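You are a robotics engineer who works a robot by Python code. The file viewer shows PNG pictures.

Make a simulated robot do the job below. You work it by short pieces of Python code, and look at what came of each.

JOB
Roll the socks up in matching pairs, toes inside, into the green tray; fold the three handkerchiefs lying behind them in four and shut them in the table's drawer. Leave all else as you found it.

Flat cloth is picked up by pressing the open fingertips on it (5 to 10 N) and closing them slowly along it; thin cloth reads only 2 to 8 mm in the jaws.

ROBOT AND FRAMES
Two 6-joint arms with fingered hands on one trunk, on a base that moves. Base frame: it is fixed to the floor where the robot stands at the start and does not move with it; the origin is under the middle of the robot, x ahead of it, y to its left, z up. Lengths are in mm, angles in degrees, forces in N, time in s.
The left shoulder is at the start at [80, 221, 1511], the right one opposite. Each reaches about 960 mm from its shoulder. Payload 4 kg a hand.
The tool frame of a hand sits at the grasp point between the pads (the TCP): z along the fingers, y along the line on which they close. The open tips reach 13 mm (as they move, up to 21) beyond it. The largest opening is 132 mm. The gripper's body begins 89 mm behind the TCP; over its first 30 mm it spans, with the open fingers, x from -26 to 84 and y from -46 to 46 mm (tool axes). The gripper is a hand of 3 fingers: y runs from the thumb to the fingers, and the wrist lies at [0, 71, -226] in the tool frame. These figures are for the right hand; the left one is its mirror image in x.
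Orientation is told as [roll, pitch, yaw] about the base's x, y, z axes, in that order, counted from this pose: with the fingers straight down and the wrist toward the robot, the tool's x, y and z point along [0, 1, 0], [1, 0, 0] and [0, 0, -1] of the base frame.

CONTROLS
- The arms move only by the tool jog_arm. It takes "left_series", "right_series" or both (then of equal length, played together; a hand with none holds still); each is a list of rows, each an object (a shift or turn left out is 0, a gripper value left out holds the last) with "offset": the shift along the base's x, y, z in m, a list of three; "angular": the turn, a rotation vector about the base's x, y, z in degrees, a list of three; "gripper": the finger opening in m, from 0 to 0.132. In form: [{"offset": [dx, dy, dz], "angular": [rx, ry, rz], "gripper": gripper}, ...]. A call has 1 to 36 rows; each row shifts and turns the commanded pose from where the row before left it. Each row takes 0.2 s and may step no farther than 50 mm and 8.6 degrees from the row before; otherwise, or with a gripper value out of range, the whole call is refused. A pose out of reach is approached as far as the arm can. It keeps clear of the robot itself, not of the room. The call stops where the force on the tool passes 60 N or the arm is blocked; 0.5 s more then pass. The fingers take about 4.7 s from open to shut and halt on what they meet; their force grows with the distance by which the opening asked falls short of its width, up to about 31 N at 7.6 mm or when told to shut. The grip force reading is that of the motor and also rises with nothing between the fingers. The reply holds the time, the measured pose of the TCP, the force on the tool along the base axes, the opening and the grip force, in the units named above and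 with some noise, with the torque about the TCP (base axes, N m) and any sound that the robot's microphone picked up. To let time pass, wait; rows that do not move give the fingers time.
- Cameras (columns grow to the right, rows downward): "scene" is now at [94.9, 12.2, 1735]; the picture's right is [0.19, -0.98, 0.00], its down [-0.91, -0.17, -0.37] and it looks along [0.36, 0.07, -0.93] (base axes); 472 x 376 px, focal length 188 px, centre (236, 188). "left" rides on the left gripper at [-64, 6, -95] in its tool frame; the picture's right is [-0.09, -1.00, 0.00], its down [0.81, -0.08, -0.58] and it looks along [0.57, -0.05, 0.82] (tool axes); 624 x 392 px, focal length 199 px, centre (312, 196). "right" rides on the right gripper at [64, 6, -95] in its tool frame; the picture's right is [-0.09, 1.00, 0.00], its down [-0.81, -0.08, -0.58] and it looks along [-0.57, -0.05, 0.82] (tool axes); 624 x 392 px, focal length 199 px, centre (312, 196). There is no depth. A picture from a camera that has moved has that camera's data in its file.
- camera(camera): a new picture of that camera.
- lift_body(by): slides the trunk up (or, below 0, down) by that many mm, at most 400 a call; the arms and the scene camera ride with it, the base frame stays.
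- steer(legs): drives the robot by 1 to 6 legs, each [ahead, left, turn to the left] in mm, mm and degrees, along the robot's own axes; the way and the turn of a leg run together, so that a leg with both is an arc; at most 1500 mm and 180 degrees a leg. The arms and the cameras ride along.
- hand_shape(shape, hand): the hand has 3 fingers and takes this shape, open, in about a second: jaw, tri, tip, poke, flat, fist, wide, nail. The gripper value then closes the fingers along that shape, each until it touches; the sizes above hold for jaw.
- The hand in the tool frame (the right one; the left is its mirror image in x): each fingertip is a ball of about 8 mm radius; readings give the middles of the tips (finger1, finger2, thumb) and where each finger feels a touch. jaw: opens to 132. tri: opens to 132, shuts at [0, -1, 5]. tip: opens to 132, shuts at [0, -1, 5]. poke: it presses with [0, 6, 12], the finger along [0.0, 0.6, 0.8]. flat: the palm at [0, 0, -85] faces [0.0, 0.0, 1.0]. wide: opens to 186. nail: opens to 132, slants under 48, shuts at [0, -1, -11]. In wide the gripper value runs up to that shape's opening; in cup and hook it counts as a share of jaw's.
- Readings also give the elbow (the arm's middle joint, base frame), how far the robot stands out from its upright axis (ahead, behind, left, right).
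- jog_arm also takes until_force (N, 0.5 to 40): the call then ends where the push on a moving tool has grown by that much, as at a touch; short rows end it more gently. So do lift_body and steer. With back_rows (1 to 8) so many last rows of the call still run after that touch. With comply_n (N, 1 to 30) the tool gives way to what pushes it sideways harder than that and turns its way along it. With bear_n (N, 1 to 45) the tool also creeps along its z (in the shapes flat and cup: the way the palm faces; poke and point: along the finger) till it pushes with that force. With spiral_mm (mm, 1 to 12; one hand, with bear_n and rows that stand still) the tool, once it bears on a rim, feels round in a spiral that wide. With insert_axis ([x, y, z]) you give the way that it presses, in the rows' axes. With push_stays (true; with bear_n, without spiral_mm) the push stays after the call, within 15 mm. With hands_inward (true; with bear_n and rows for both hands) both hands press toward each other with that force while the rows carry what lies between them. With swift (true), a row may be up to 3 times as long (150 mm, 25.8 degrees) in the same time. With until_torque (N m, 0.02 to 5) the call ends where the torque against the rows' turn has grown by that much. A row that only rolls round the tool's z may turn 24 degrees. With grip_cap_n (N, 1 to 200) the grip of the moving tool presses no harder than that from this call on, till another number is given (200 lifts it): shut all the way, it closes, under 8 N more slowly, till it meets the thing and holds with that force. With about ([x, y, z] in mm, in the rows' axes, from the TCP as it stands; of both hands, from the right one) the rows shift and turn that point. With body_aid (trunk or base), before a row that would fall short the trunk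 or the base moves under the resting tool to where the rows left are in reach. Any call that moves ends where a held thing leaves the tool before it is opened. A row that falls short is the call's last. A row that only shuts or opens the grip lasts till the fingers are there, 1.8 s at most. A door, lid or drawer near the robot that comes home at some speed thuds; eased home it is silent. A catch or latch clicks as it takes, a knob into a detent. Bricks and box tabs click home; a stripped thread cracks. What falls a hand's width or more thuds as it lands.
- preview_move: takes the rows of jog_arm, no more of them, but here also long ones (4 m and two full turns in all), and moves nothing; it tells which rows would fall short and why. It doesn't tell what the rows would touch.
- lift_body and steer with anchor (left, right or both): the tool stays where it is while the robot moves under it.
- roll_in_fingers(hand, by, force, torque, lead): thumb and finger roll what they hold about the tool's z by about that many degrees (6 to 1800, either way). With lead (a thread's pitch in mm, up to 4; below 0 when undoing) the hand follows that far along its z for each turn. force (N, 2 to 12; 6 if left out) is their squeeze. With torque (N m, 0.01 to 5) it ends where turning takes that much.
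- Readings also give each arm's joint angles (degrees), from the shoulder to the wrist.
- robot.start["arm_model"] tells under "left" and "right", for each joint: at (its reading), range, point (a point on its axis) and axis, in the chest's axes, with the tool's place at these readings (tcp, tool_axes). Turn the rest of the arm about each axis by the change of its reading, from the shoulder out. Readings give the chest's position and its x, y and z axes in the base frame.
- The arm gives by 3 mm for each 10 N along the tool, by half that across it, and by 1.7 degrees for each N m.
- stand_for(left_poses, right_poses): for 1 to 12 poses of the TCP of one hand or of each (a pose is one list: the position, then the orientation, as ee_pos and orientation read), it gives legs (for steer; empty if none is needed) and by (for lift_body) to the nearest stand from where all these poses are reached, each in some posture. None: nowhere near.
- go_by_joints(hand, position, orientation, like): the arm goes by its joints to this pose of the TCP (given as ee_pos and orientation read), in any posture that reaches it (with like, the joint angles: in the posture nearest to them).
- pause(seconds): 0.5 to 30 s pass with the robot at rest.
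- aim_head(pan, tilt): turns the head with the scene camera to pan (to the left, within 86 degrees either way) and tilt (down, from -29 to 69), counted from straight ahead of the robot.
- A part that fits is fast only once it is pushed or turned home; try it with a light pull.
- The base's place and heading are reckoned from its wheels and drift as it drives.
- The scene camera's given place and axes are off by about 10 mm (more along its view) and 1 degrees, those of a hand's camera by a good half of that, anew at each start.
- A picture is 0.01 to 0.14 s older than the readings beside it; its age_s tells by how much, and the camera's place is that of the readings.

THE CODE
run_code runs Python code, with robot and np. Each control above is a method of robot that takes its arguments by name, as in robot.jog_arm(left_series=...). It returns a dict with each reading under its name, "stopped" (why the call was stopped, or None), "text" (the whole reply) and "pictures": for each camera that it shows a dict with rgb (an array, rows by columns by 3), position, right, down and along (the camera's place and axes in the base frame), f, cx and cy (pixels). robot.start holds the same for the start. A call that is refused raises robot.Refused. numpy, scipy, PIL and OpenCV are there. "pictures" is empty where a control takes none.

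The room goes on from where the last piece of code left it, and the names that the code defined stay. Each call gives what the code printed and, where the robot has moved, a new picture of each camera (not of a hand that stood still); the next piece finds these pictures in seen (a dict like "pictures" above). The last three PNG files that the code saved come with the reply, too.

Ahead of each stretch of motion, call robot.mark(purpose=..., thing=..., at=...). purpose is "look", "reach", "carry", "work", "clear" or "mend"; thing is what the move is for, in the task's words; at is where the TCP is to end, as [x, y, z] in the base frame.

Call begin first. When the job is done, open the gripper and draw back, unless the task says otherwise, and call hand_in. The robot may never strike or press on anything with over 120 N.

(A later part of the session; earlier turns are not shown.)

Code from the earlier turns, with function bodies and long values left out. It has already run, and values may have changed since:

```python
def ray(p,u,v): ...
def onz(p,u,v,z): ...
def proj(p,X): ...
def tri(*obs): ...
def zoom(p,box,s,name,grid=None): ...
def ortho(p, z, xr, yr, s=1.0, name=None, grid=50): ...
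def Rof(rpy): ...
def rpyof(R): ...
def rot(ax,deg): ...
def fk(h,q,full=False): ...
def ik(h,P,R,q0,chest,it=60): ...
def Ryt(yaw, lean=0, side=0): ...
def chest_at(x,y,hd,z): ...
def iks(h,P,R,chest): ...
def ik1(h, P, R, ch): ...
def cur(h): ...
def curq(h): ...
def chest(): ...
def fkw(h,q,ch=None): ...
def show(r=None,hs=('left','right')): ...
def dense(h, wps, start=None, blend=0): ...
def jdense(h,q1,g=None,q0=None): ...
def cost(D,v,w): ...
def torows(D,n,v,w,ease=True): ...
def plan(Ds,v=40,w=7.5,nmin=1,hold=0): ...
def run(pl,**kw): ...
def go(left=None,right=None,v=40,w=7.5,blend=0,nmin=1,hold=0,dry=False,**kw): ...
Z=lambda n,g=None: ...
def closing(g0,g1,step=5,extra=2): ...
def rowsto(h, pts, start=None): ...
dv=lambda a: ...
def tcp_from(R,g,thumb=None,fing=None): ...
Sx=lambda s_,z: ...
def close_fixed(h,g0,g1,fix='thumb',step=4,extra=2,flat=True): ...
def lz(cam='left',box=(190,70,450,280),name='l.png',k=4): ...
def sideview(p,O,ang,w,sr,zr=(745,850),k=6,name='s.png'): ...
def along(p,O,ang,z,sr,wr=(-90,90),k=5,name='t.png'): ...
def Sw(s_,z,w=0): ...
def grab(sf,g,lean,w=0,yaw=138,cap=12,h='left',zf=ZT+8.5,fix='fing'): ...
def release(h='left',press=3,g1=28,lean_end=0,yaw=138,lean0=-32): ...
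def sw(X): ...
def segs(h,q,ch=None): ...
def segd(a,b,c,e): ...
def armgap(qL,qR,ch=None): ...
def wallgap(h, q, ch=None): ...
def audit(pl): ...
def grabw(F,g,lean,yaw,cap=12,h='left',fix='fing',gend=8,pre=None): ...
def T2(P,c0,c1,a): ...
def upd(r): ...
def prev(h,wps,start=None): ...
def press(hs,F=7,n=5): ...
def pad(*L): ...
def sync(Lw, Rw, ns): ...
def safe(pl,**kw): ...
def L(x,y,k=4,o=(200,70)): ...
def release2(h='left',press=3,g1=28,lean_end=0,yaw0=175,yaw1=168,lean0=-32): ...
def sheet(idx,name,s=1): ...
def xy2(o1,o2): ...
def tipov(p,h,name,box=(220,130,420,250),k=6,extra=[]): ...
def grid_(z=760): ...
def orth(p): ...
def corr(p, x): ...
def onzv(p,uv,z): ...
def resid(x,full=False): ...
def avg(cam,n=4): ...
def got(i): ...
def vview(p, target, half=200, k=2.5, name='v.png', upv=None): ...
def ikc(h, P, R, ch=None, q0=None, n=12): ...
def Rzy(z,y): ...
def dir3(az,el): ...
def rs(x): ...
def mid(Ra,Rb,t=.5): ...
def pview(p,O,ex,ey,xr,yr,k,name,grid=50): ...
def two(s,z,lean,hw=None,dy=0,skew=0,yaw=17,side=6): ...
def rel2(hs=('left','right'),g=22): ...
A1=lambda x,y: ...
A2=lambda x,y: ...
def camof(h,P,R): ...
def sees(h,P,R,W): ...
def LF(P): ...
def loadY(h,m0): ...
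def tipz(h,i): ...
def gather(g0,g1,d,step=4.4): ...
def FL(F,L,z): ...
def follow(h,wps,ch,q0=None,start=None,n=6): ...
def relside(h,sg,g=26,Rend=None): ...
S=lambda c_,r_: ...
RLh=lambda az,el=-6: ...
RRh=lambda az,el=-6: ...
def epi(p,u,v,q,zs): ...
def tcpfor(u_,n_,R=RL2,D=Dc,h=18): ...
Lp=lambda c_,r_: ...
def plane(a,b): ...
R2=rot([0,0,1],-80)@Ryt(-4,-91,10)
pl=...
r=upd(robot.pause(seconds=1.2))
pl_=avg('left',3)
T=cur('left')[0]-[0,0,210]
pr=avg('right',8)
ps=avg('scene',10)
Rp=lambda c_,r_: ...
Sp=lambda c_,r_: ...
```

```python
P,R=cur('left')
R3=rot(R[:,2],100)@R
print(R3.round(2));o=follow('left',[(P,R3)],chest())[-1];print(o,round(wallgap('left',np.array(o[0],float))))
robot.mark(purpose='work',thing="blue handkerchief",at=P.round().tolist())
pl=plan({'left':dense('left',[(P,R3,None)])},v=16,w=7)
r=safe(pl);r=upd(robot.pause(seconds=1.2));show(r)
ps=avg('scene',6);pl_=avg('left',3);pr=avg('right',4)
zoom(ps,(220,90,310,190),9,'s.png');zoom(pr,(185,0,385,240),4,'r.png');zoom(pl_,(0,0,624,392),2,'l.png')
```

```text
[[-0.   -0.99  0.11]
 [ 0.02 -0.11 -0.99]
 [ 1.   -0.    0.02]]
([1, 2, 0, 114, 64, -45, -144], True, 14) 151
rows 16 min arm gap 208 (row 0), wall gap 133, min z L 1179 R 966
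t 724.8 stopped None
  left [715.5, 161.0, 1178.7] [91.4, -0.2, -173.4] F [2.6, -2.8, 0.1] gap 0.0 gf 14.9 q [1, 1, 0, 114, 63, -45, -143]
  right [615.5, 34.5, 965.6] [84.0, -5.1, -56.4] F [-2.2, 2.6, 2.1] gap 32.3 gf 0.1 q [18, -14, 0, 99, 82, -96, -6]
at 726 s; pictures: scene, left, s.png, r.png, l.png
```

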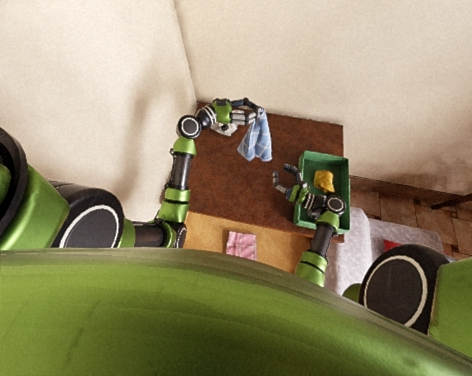

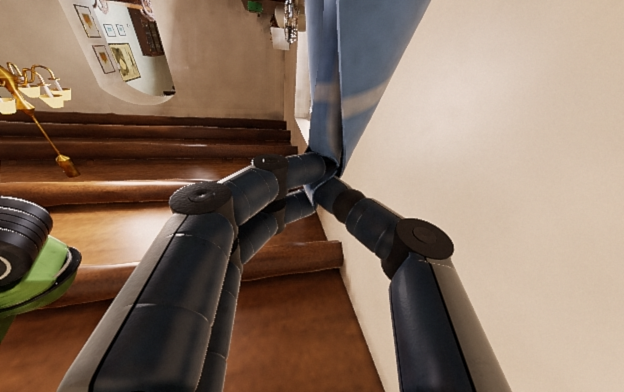

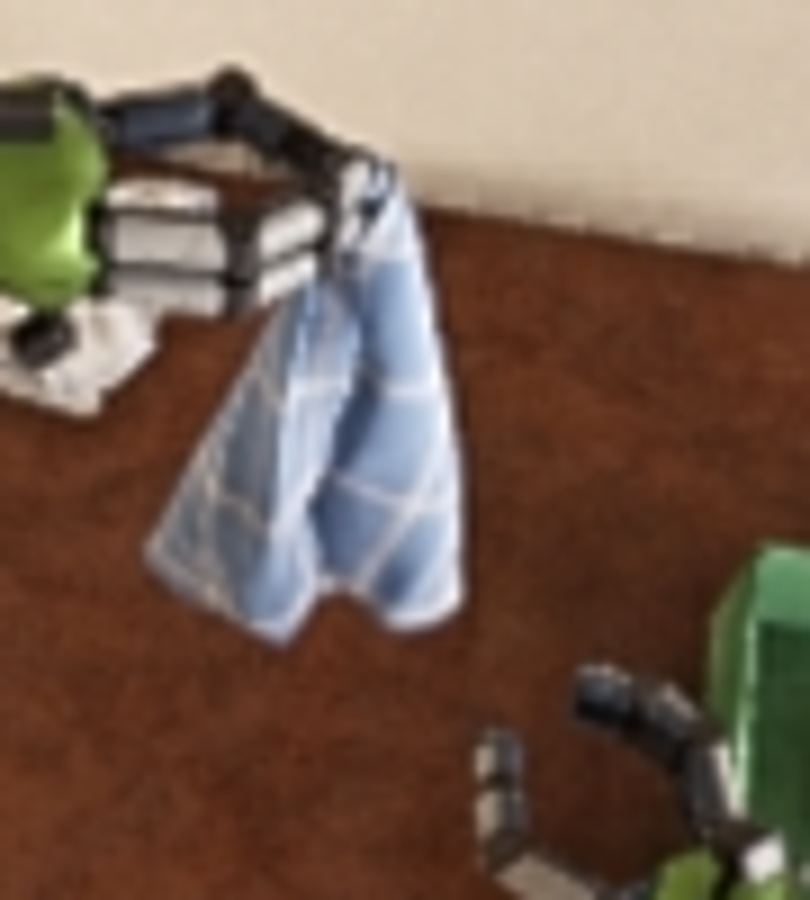

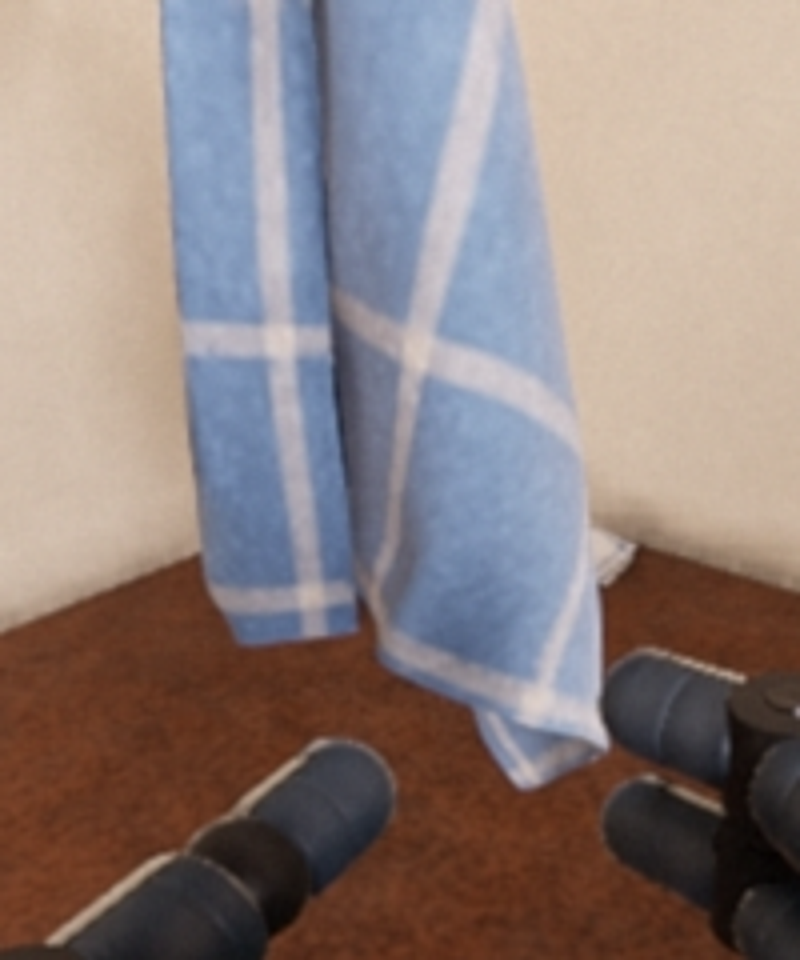

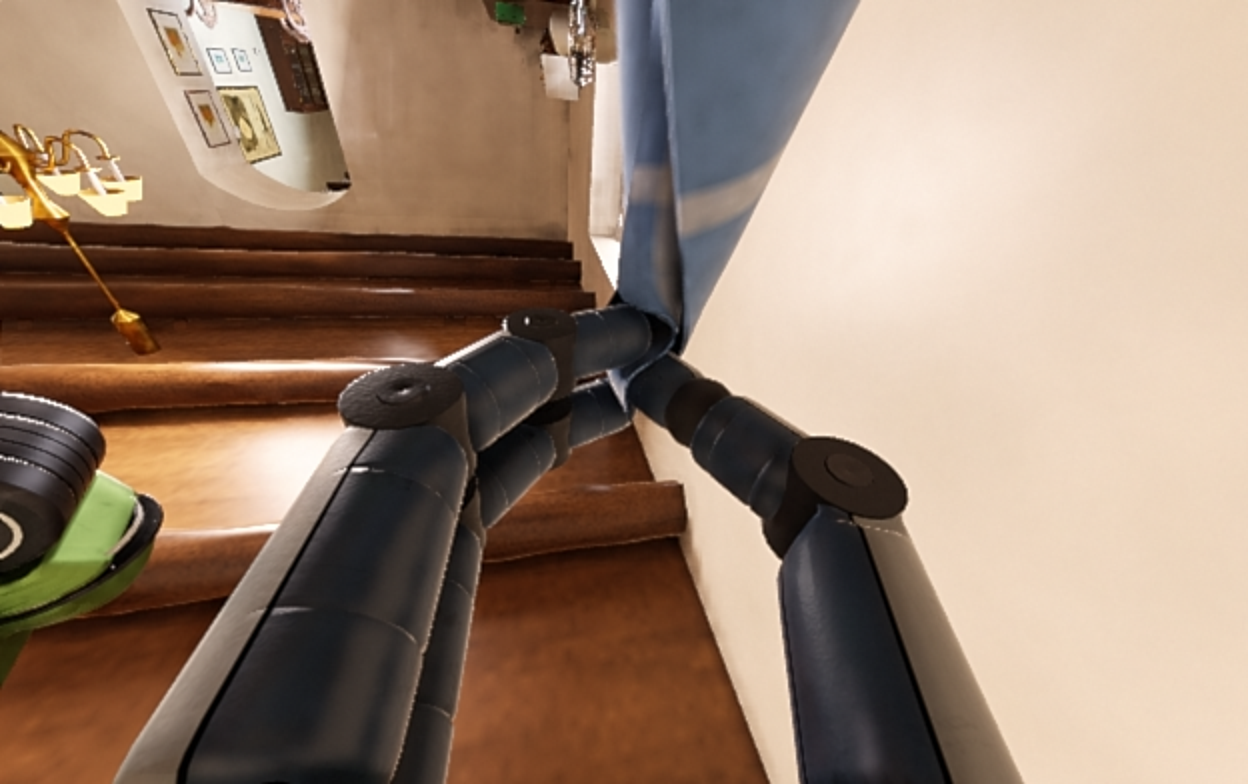

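```python
pr=avg('right',6);ps=avg('scene',10)
zoom(pr,(185,0,385,240),4,'r.png');zoom(ps,(230,115,280,170),18,'s.png')
Rp=lambda c_,r_:(pr,185+c_/4,r_/4);Sp=lambda c_,r_:(ps,230+c_/18,115+r_/18)
for nm,px in(('A',(358,632)),('A fold',(240,645)),('cross',(312,597)),('C hem cross',(540,703)),('C flap left',(380,660))):
  for z in range(870,931,15):
    W=onz(*Rp(*px),z);print(nm,W.round(),((proj(ps,W)-[230,115])*18).round())
```

```text
A [760. 203. 870.] [238. 646.]
A [741. 184. 885.] [304. 680.]
A [722. 166. 900.] [373. 716.]
A [704. 147. 915.] [445. 754.]
A [685. 128. 930.] [521. 793.]
A fold [725. 238. 870.] [ 97. 744.]
A fold [709. 216. 885.] [172. 772.]
A fold [693. 195. 900.] [251. 802.]
A fold [677. 173. 915.] [334. 833.]
A fold [662. 151. 930.] [421. 866.]
cross [773. 242. 870.] [101. 593.]
cross [753. 220. 885.] [175. 630.]
cross [733. 198. 900.] [253. 669.]
cross [713. 176. 915.] [334. 711.]
cross [693. 154. 930.] [420. 754.]
C hem cross [757. 109. 870.] [582. 689.]
C hem cross [738.  98. 885.] [626. 721.]
C hem cross [720.  88. 900.] [672. 754.]
C hem cross [701.  77. 915.] [721. 789.]
C hem cross [683.  66. 930.] [772. 825.]
C flap left [748. 180. 870.] [317. 692.]
C flap left [730. 164. 885.] [378. 724.]
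C flap left [712. 147. 900.] [442. 757.]
C flap left [694. 130. 915.] [509. 791.]
C flap left [677. 113. 930.] [580. 828.]
at 726 s; pictures: r.png, s.png
```

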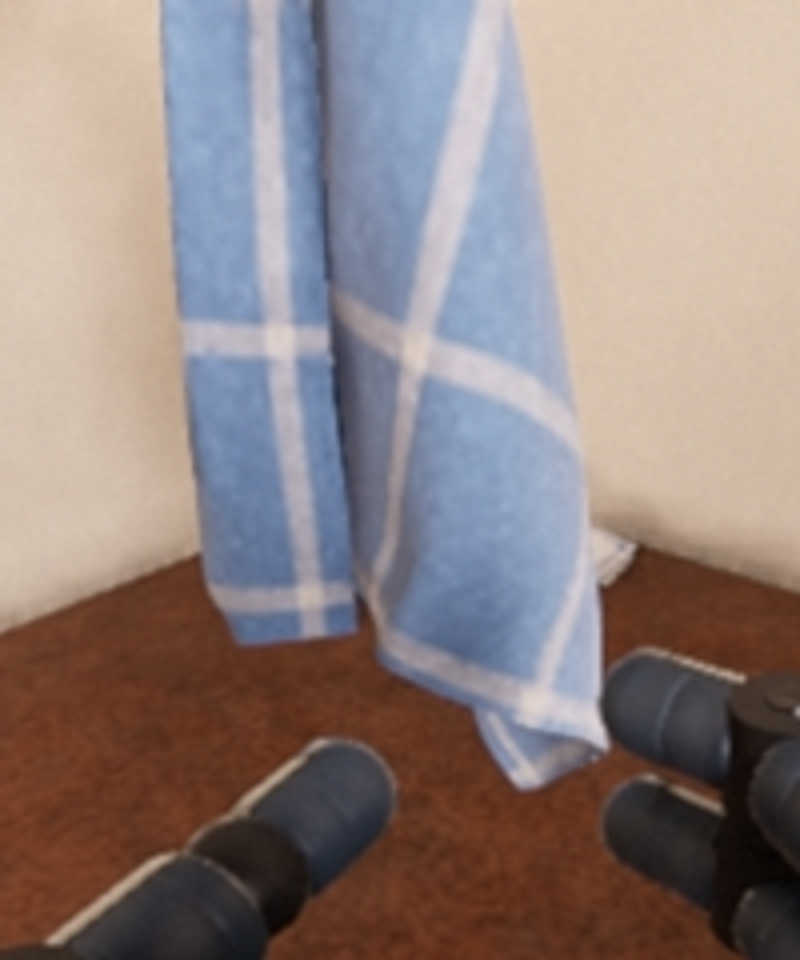

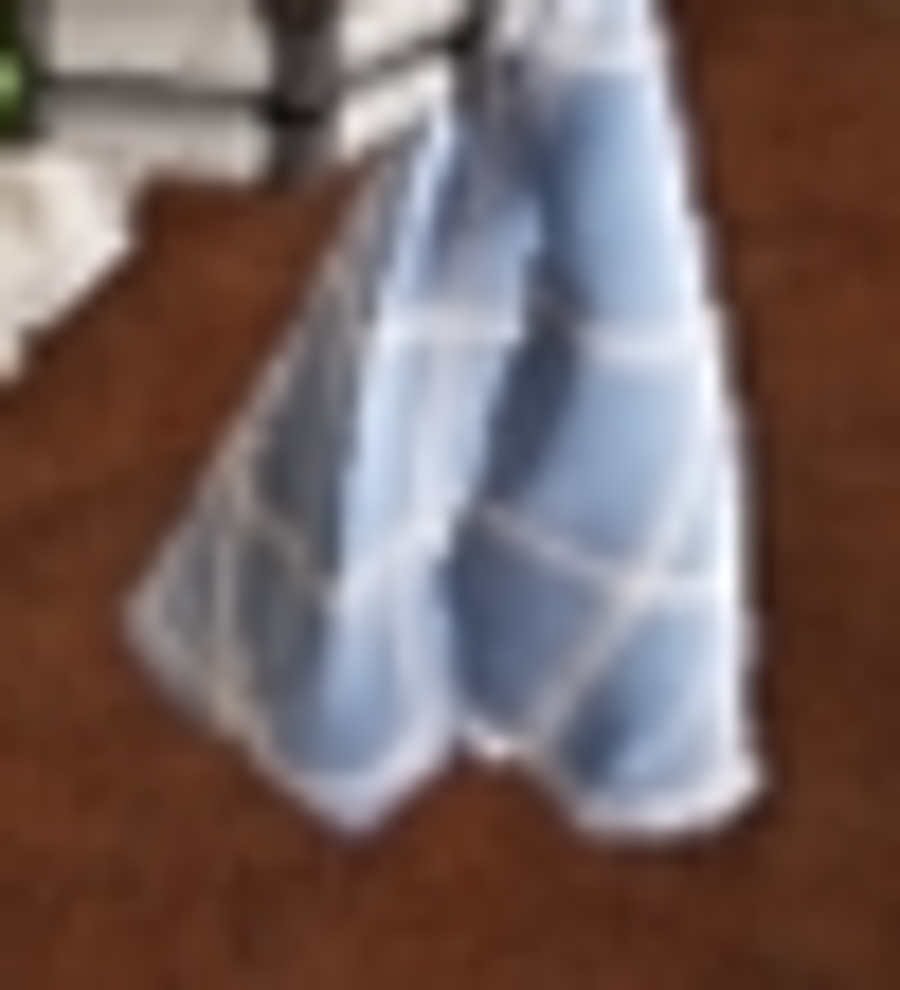

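```python
P,R=cur('left');R4=rot([0,0,1],-45)@R;PH=np.array([705,170,1185.])
o=follow('left',[(PH,R4)],chest())[-1];print(o,round(wallgap('left',np.array(o[0],float))))
Aest=PH+rot([0,0,1],-45)@(np.array([704,147,915.])-P);print(Aest)
RR1=RRh(36,-6);SO=Aest+[0,0,26]-RR1[:,2]*88;print(SO,ikc('right',SO,RR1))
robot.mark(purpose='reach',thing="blue handkerchief",at=SO.round().tolist())
pl=plan({'left':dense('left',[(PH,R4,None)]),'right':dense('right',[(SO,RR1,30)])},v=14,w=5)
r=safe(pl);r=upd(robot.pause(seconds=1.2));show(r)
ps=avg('scene',8);pr=avg('right',4)
zoom(pr,(185,0,445,260),3.6,'r.png');zoom(ps,(225,115,285,180),15,'s.png')
```

```text
([4, 27, 0, 79, 90, -87, -163], True, 9) 121
[686.96877708 168.23223305 921.3       ]
[616.16528699 116.79048637 956.49850477] ([2, -15, 0, 98, 83, -83, -6], True, 20)
rows 10 min arm gap 188 (row 9), wall gap 115, min z L 1179 R 956
t 729.7 stopped None
  left [704.1, 170.0, 1185.0] [91.4, 0.0, 141.4] F [-0.3, -5.6, -0.6] gap 0.0 gf 15.1 q [4, 27, 0, 80, 90, -87, -162]
  right [616.2, 116.9, 956.6] [84.2, -5.2, -53.5] F [-2.2, 2.0, 2.2] gap 28.6 gf 0.1 q [2, -15, 0, 99, 83, -83, -6]
at 730 s; pictures: scene, right, left, r.png, s.png
```

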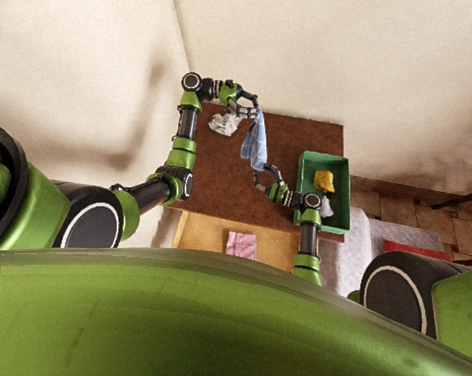

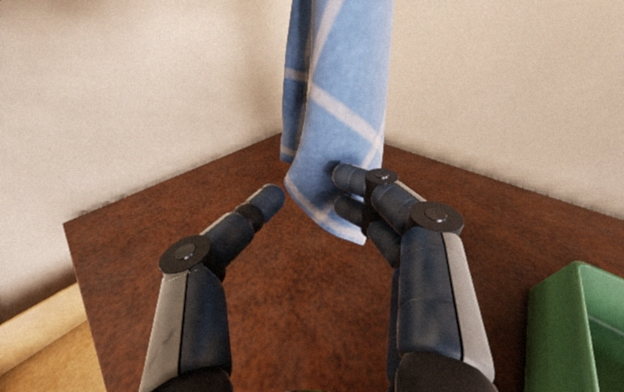

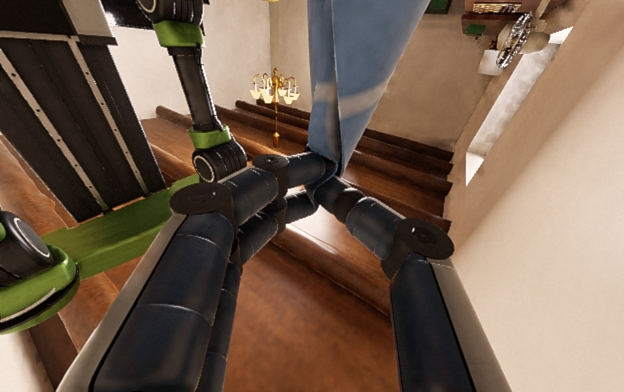

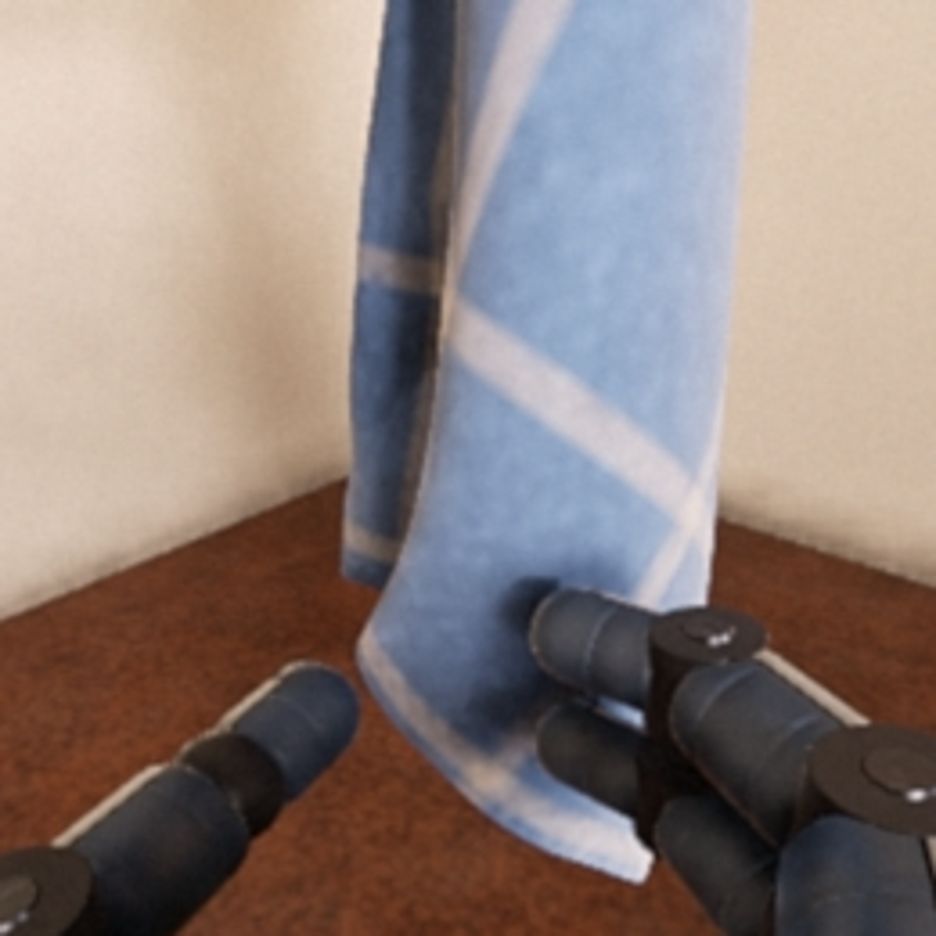

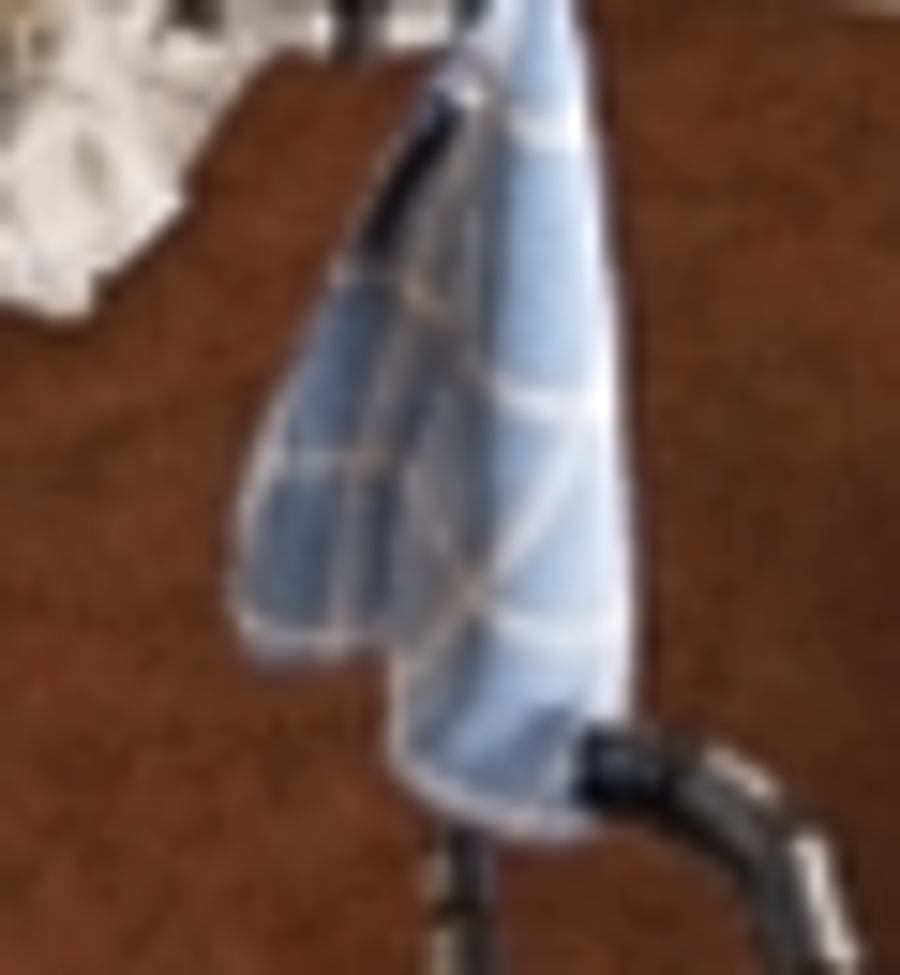

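```python
P,R=cur('left')
for ro,ya in((-45,0),(-45,10),(-60,15),(-70,20)):
    R5=rot([0,0,1],ya)@rot(R[:,2],ro)@R;o=follow('left',[(P+[0,-10,0],R5)],chest())[-1];print(ro,ya,o)
PR,RR=cur('right');print(prev('right',[(np.array([592,75,962.]),RRh(36,-8))]))
```

```text
-45 0 ([2, 32, 0, 80, 67, -103, -124], True, 12)
-45 10 ([3, 26, 0, 90, 65, -97, -117], True, 17)
-60 15 ([3, 26, 0, 92, 60, -104, -102], True, 11)
-70 20 ([3, 25, 0, 95, 58, -107, -91], True, 8)
every row is in reach
at 730 s; pictures: scene
```

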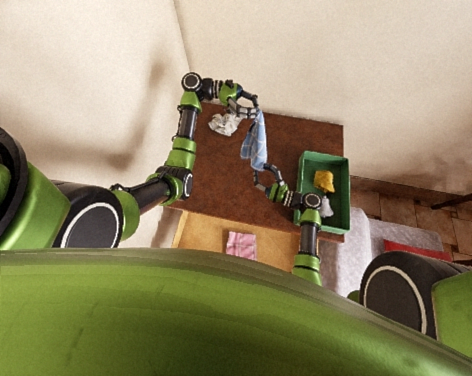

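```python
robot.mark(purpose='work',thing="blue handkerchief",at=(P+[0,-5,0]).round().tolist())
R5=rot(R[:,2],-50)@R
pl=plan({'left':dense('left',[(P+[0,-5,0],R5,None)]),'right':dense('right',[(np.array([594,78,962.]),RRh(36,-8),30)])},v=14,w=6)
r=safe(pl);r=upd(robot.pause(seconds=1.2));show(r)
ps=avg('scene',8);pr=avg('right',4)
zoom(pr,(185,0,445,260),3.6,'r.png');zoom(ps,(225,115,285,180),15,'s.png')
```

```text
rows 10 min arm gap 188 (row 0), wall gap 122, min z L 1185 R 957
t 733.8 stopped None
  left [704.4, 164.5, 1184.5] [92.3, -49.8, 139.5] F [-0.6, -5.2, -0.1] gap 0.0 gf 14.8 q [2, 32, 0, 80, 66, -106, -120]
  right [593.9, 78.0, 961.8] [82.1, -4.4, -53.3] F [-2.0, 2.8, 2.3] gap 28.6 gf 0.0 q [12, -18, 0, 102, 81, -93, -4]
at 735 s; pictures: scene, right, left, r.png, s.png
```

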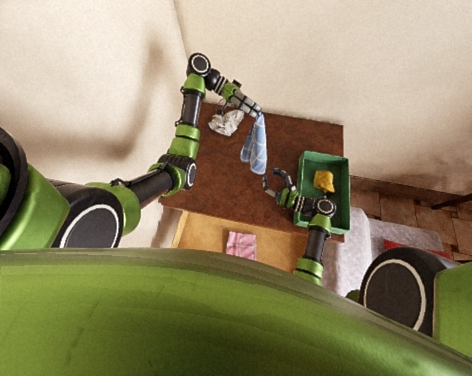

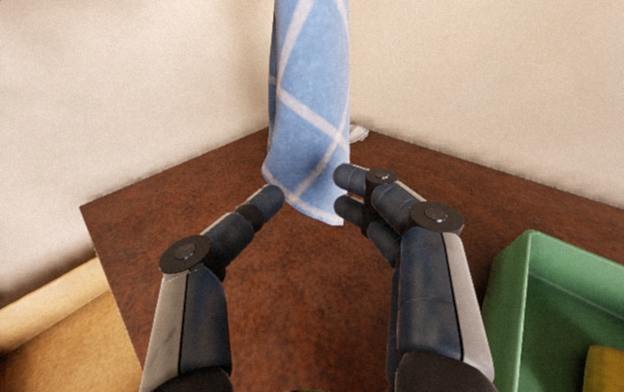

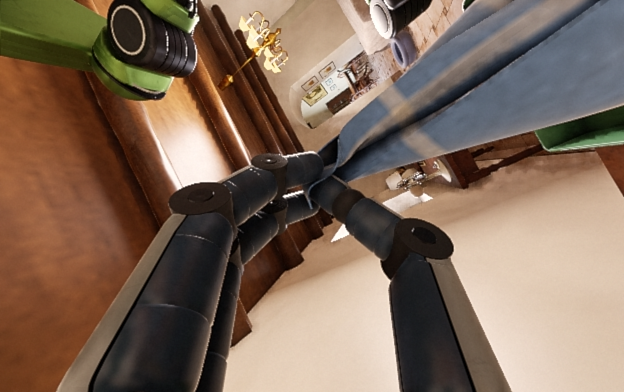

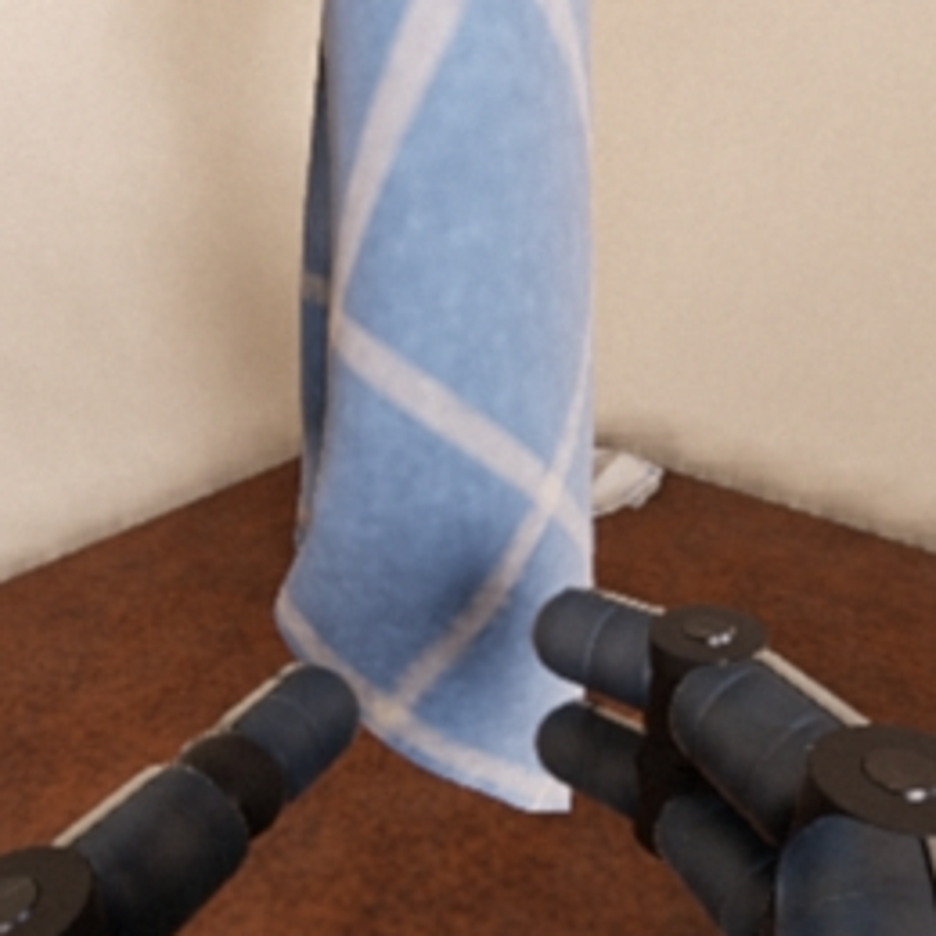

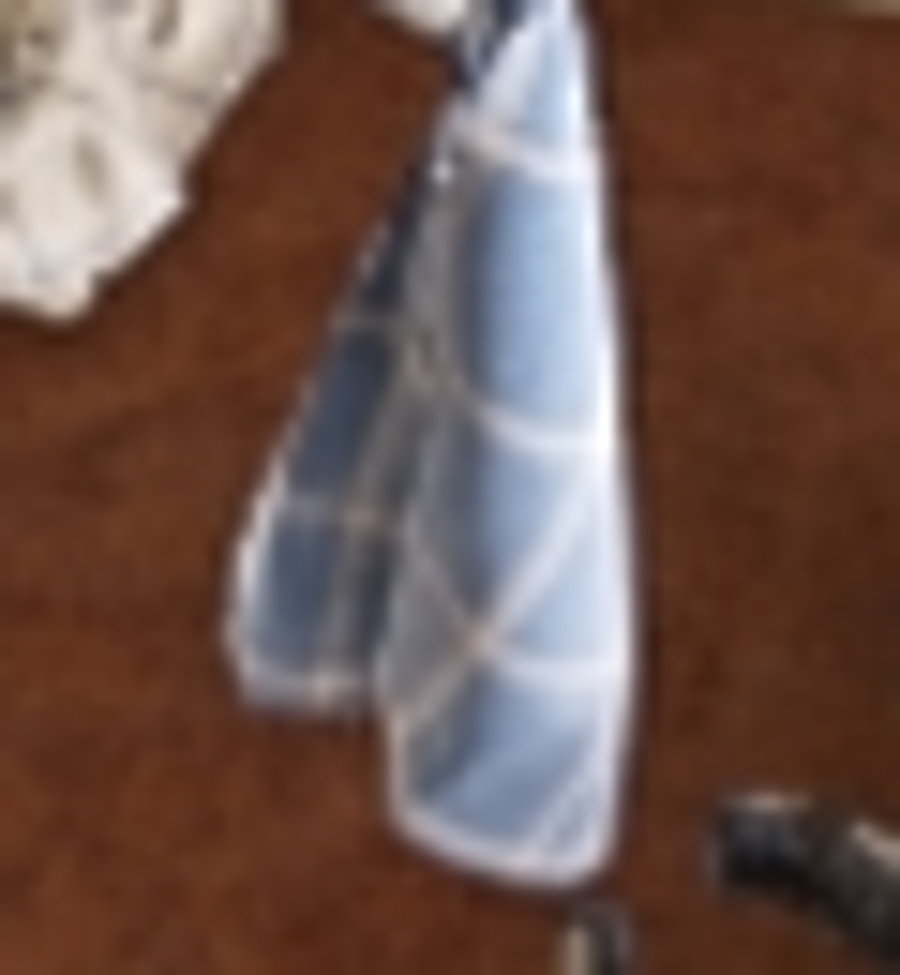

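```python
P,R=cur('left');RR2=RRh(20,-7)
Lw=[(P+[22,-25,0],R),(P+[31,-42,0],R)];Rw=[(np.array([600,160,955.]),RRh(24,-10),28),(np.array([650,178,948.]),RR2,28)]
print(follow('left',Lw,chest()),follow('right',[w[:2] for w in Rw],chest()))
robot.mark(purpose='reach',thing="blue handkerchief",at=[650,178,948])
pl=sync(Lw,Rw,[6,4]);r=safe(pl);r=upd(robot.pause(seconds=1.2));show(r)
ps=avg('scene',8);pr=avg('right',4)
zoom(pr,(215,0,475,260),3.6,'r.png');zoom(ps,(235,110,295,175),15,'s.png')
```

```text
[([0, 36, 0, 73, 64, -103, -122], True, 9), ([-2, 38, 0, 69, 64, -101, -123], True, 12)] [([-16, -23, 0, 106, 81, -54, 3], True, 28), ([-21, -16, 0, 98, 85, -45, -1], True, 42)]
rows 12 min arm gap 175 (row 11), wall gap 141, min z L 1184 R 948
t 738.9 stopped None
  left [735.2, 122.5, 1185.0] [92.4, -49.8, 139.5] F [-1.0, -4.9, -0.3] gap 0.0 gf 14.9 q [-2, 38, 0, 70, 64, -101, -122]
  right [650.2, 178.1, 948.2] [82.8, -5.0, -69.4] F [-2.6, 2.0, 1.8] gap 29.3 gf 0.1 q [-21, -16, 0, 99, 85, -45, -1]
at 739 s; pictures: scene, right, left, r.png, s.png
```

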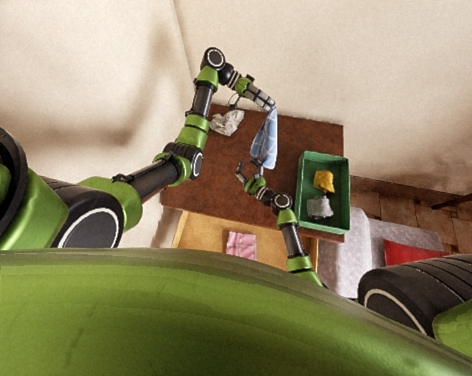

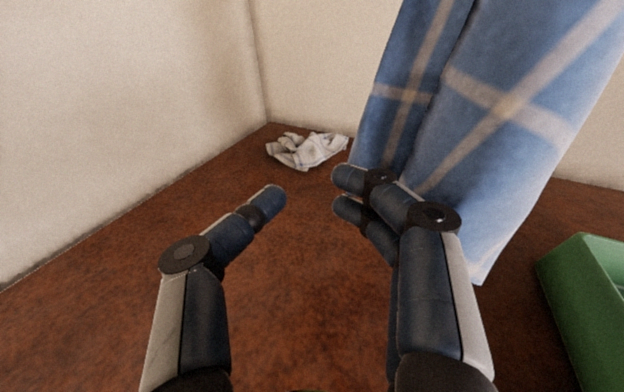

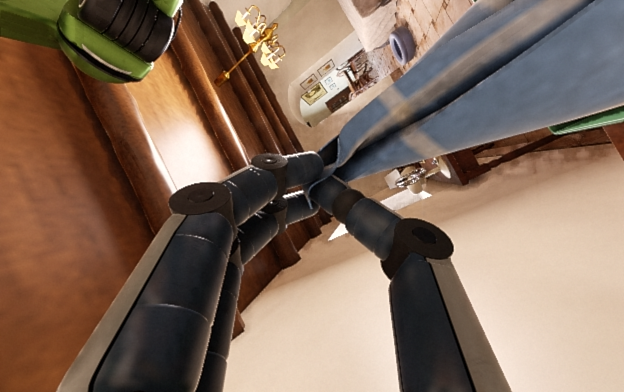

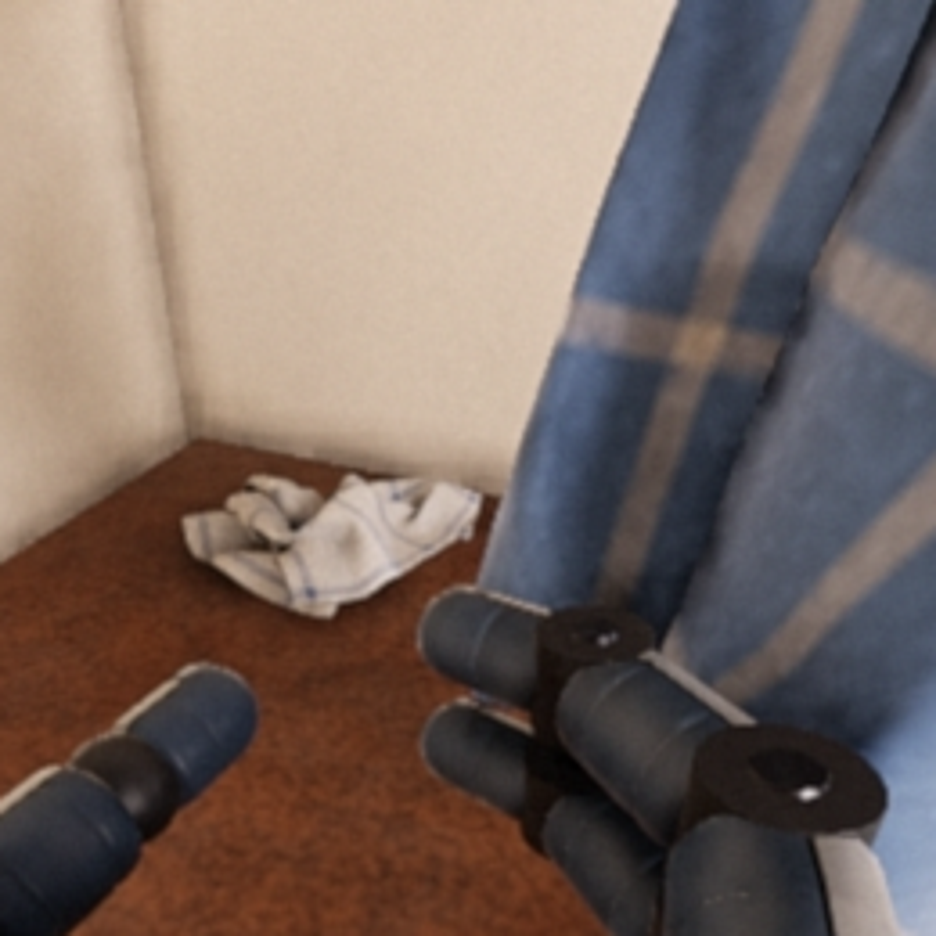

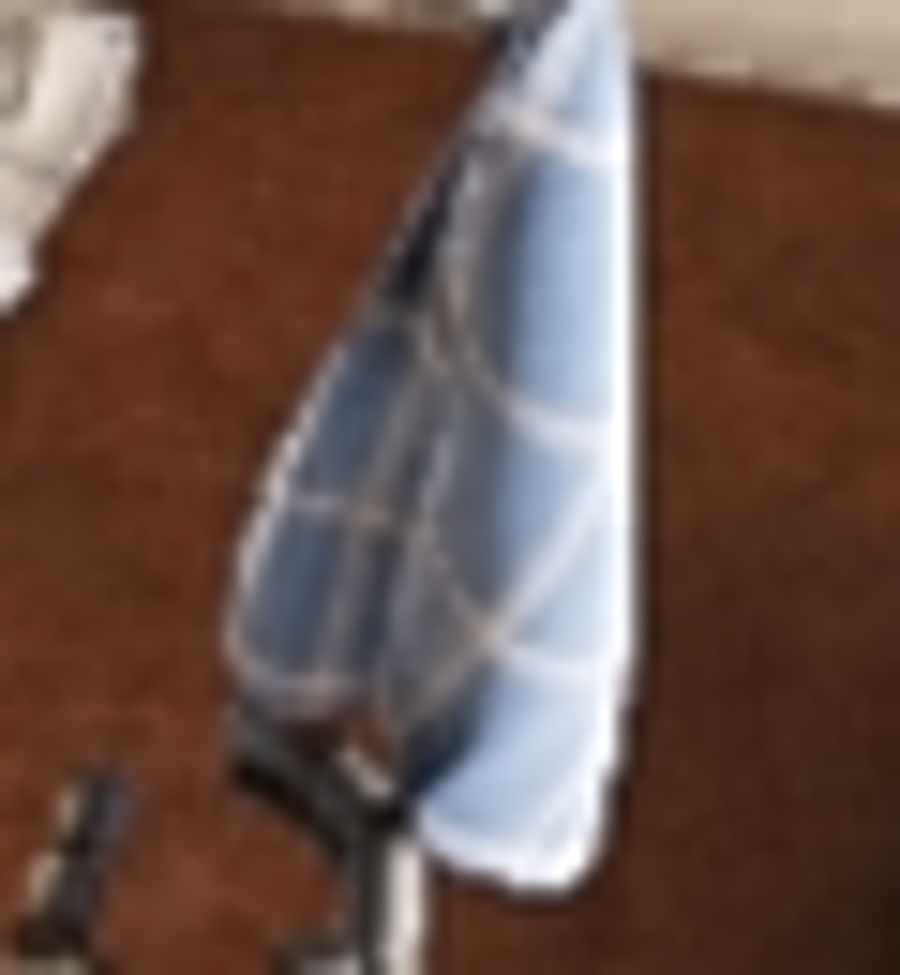

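```python
Rp=lambda c_,r_:(pr,215+c_/3.6,r_/3.6);Sp=lambda c_,r_:(ps,235+c_/15,110+r_/15)
print('cross up',tri(Rp(700,345),Sp(362,518)))
print('stripe at fold',tri(Rp(568,322),Sp(280,505)))
print('stripe at edge',tri(Rp(778,358),Sp(410,528)))
print('bulge cross',tri((pr,512,104),Sp(492,637)))
for nm,px in(('cross low',(325,690)),('A',(368,710)),('fold',(255,712))):
  for z in (915,922,930,938): 
    W=onz(*Sp(*px),z);print(nm,W.round(),((proj(pr,W)-[215,0])*3.6).round())
print([tipz('right',i) for i in range(3)])
```

```text
cross up (array([717.20643556, 135.34373369, 992.56713984]), [1.9375285254787595, 1.9375285254787764])
stripe at fold (array([718.4039902 , 158.75605564, 993.87137353]), [1.7741114342057318, 1.7741114342057385])
stripe at edge (array([715.49576289, 122.15736077, 992.19779331]), [1.5355146263278092, 1.5355146263278117])
bulge cross (array([ 673.39117373,   99.57094213, 1004.50279221]), [1.4401640773165925, 1.440164077316634])
cross low [710. 139. 915.] [575. 692.]
cross low [705. 139. 922.] [577. 681.]
cross low [700. 140. 930.] [579. 667.]
cross low [695. 140. 938.] [582. 652.]
A [704. 125. 915.] [630. 719.]
A [700. 126. 922.] [634. 709.]
A [695. 126. 930.] [640. 695.]
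A [690. 127. 938.] [646. 680.]
fold [700. 159. 915.] [483. 700.]
fold [695. 160. 922.] [482. 689.]
fold [690. 160. 930.] [480. 675.]
fold [685. 160. 938.] [478. 659.]
[array([663.5, 160.9, 960.9]), array([661.7, 158.1, 937.8]), array([645.8, 200.8, 945.7])]
at 739 s; pictures: none, as the robot has not moved
```

```python
Ac=np.array([704.,123,918.]);uu=dv(97);nn=dv(187);far=np.array([0,22.5,5])
RR3=RRh(24,-6)
def tcpR(u_,n_,R,h=19):
    t=Ac+uu*u_+nn*n_;P=t-R@far;P[2]=Ac[2]+h;return P
W=[(tcpR(5,32,RR3),RR3),(tcpR(-13,16,RR3),RR3)];print(W[1][0],follow('right',W,chest()))
robot.mark(purpose='reach',thing="blue handkerchief",at=W[1][0].round().tolist())
pl=plan({'right':dense('right',[(p,R,28) for p,R in W],blend=10)},v=9,w=2);r=safe(pl);r=upd(robot.pause(seconds=.6));show(r,('right',));print([tipz('right',i) for i in range(3)])
ps=avg('scene',8);pr=avg('right',4)
tipov(pr,'right','r.png',box=(215,0,475,260),k=3.6);zoom(ps,(235,110,295,175),15,'s.png')
```

```text
[675.85748878 126.51893363 937.        ] [([-10, -14, 0, 94, 87, -59, -7], True, 49), ([-7, -11, 0, 92, 86, -62, -7], True, 53)]
rows 8 min arm gap 174 (row 7), wall gap 152, min z L 1185 R 937
t 741.6 stopped None
  right [675.7, 126.7, 936.4] [83.9, -5.3, -65.6] F [-2.5, 2.7, 2.0] gap 29.3 gf 0.1 q [-7, -12, 0, 92, 86, -62, -7]
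[array([689.9, 110.4, 949.4]), array([688.7, 107.5, 926.2]), array([669.8, 149. , 933.9])]
at 742 s; pictures: scene, right, r.png, s.png
```

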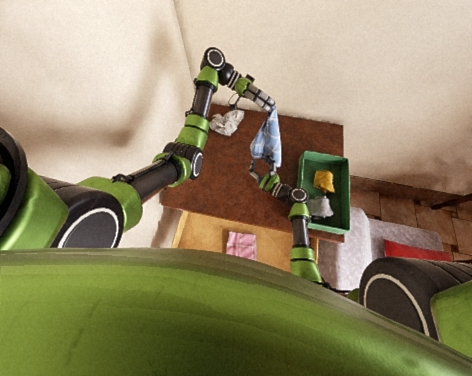

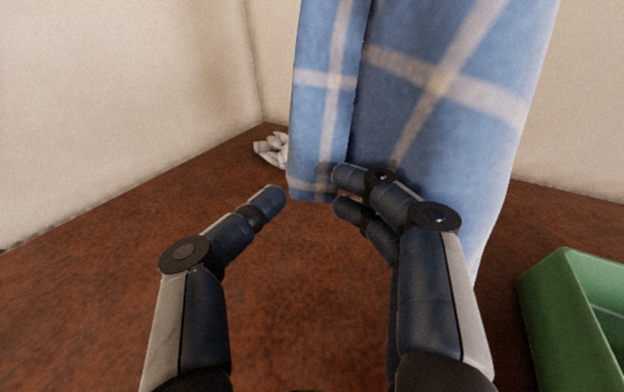

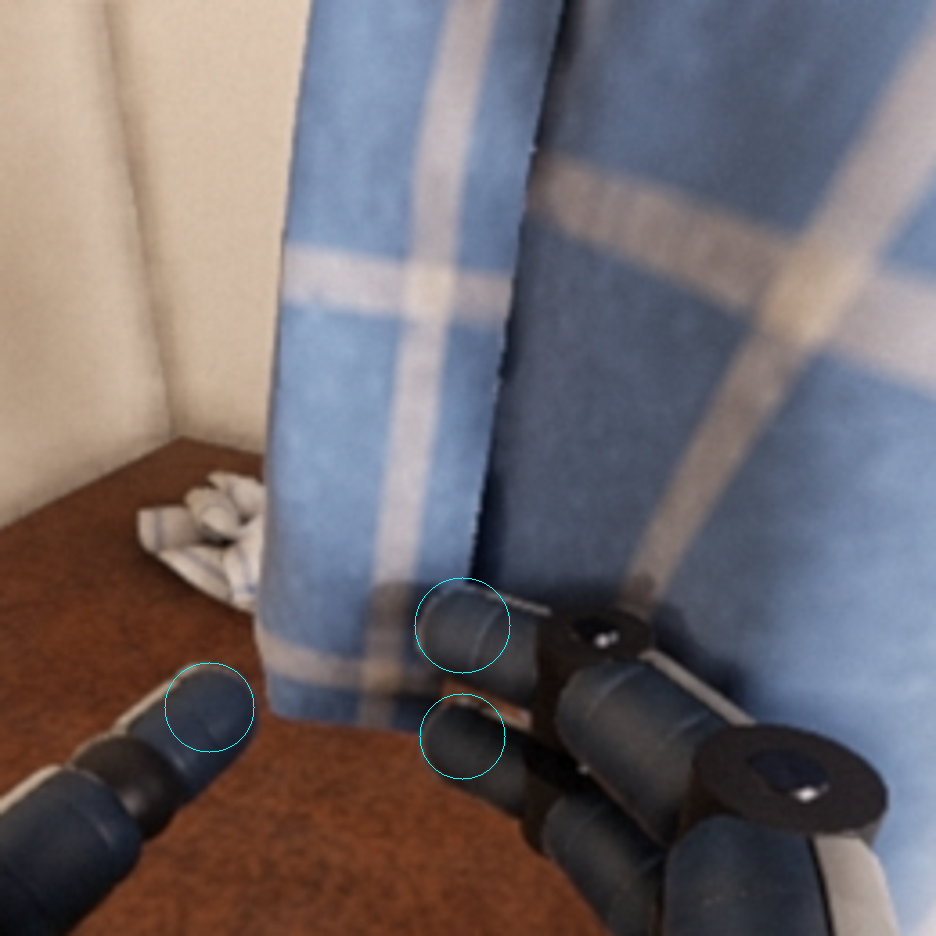

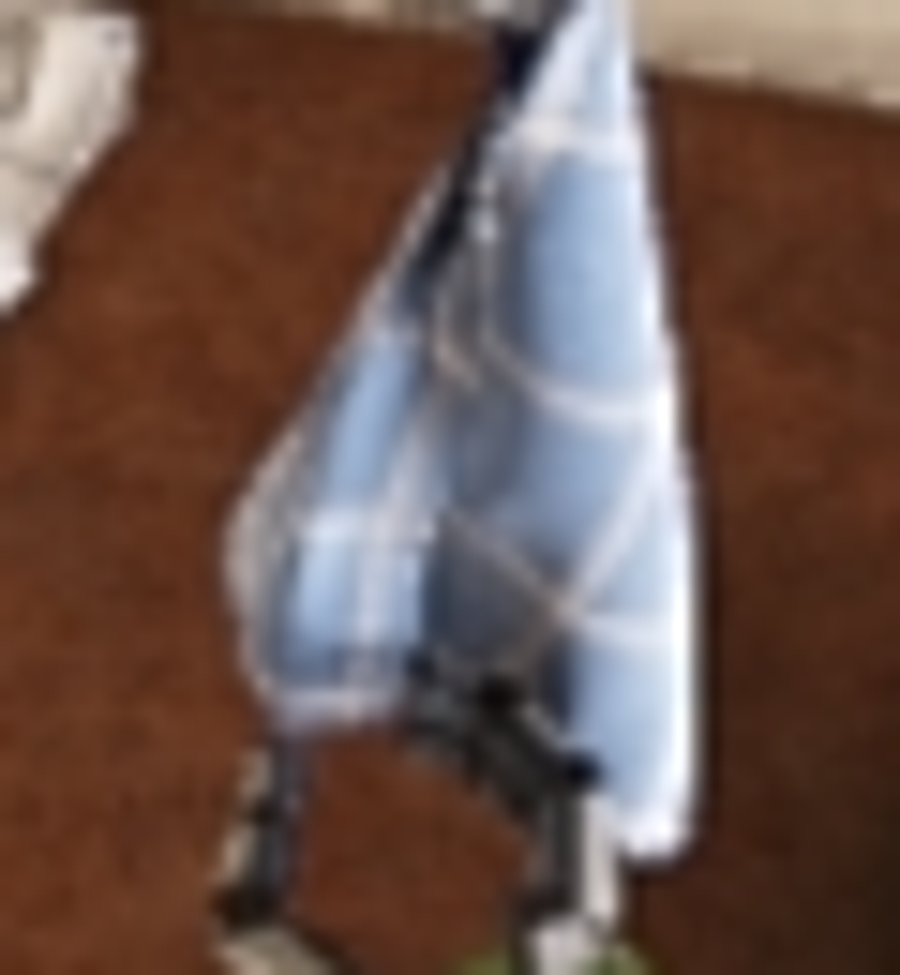

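```python
print('cross up',tri(Rp(428,293),Sp(385,528)),'cross low',tri(Rp(383,675),Sp(358,700)),'fold',tri(Rp(275,715),Sp(290,720)),'A',tri(Rp(440,730),Sp(397,720)),'edge',tri(Rp(510,305),Sp(432,525)))
Ac=tri(Rp(440,730),Sp(397,720))[0];uu=dv(103);nn=dv(193);print(Ac)
W=[(tcpR(-14,10,RR3),RR3),(tcpR(-15,-18,RR3),RR3)];print(W[1][0])
pl=plan({'right':dense('right',[(p,R,28) for p,R in W],blend=3)},v=7,w=2);r=safe(pl);r=upd(robot.pause(seconds=.5));show(r,('right',));print([tipz('right',i) for i in range(3)])
ps=avg('scene',8);pr=avg('right',4)
tipov(pr,'right','r.png',box=(215,0,475,260),k=3.6);zoom(ps,(235,110,295,175),15,'s.png')
```

```text
cross up (array([716.15832275, 129.62957414, 991.45680222]), [0.936975088637542, 0.9369750886375265]) cross low (array([702.12613146, 128.81898142, 923.90580886]), [0.36965519492185533, 0.36965519492183796]) fold (array([696.39705761, 149.50153091, 912.9516653 ]), [2.7327054153089017, 2.7327054153087267]) A (array([703.95068924, 115.7249462 , 911.78735042]), [0.16071726245219736, 0.16071726245213114]) edge (array([719.23612074, 116.65300127, 990.38913315]), [0.6884131997898726, 0.6884131997898688])
[703.95068924 115.7249462  911.78735042]
[711.01754196 123.5304573  930.78735042]
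rows 7 min arm gap 158 (row 6), wall gap 152, min z L 1185 R 931
t 744.0 stopped None
  right [711.0, 124.2, 931.0] [84.1, -4.8, -65.1] F [-2.5, 2.1, 1.6] gap 29.3 gf 0.0 q [-6, -6, 0, 86, 87, -63, -8]
[array([725.4, 107.9, 943.8]), array([724.2, 105.2, 920.6]), array([704.9, 146.5, 928.7])]
at 744 s; pictures: scene, right, r.png, s.png
```

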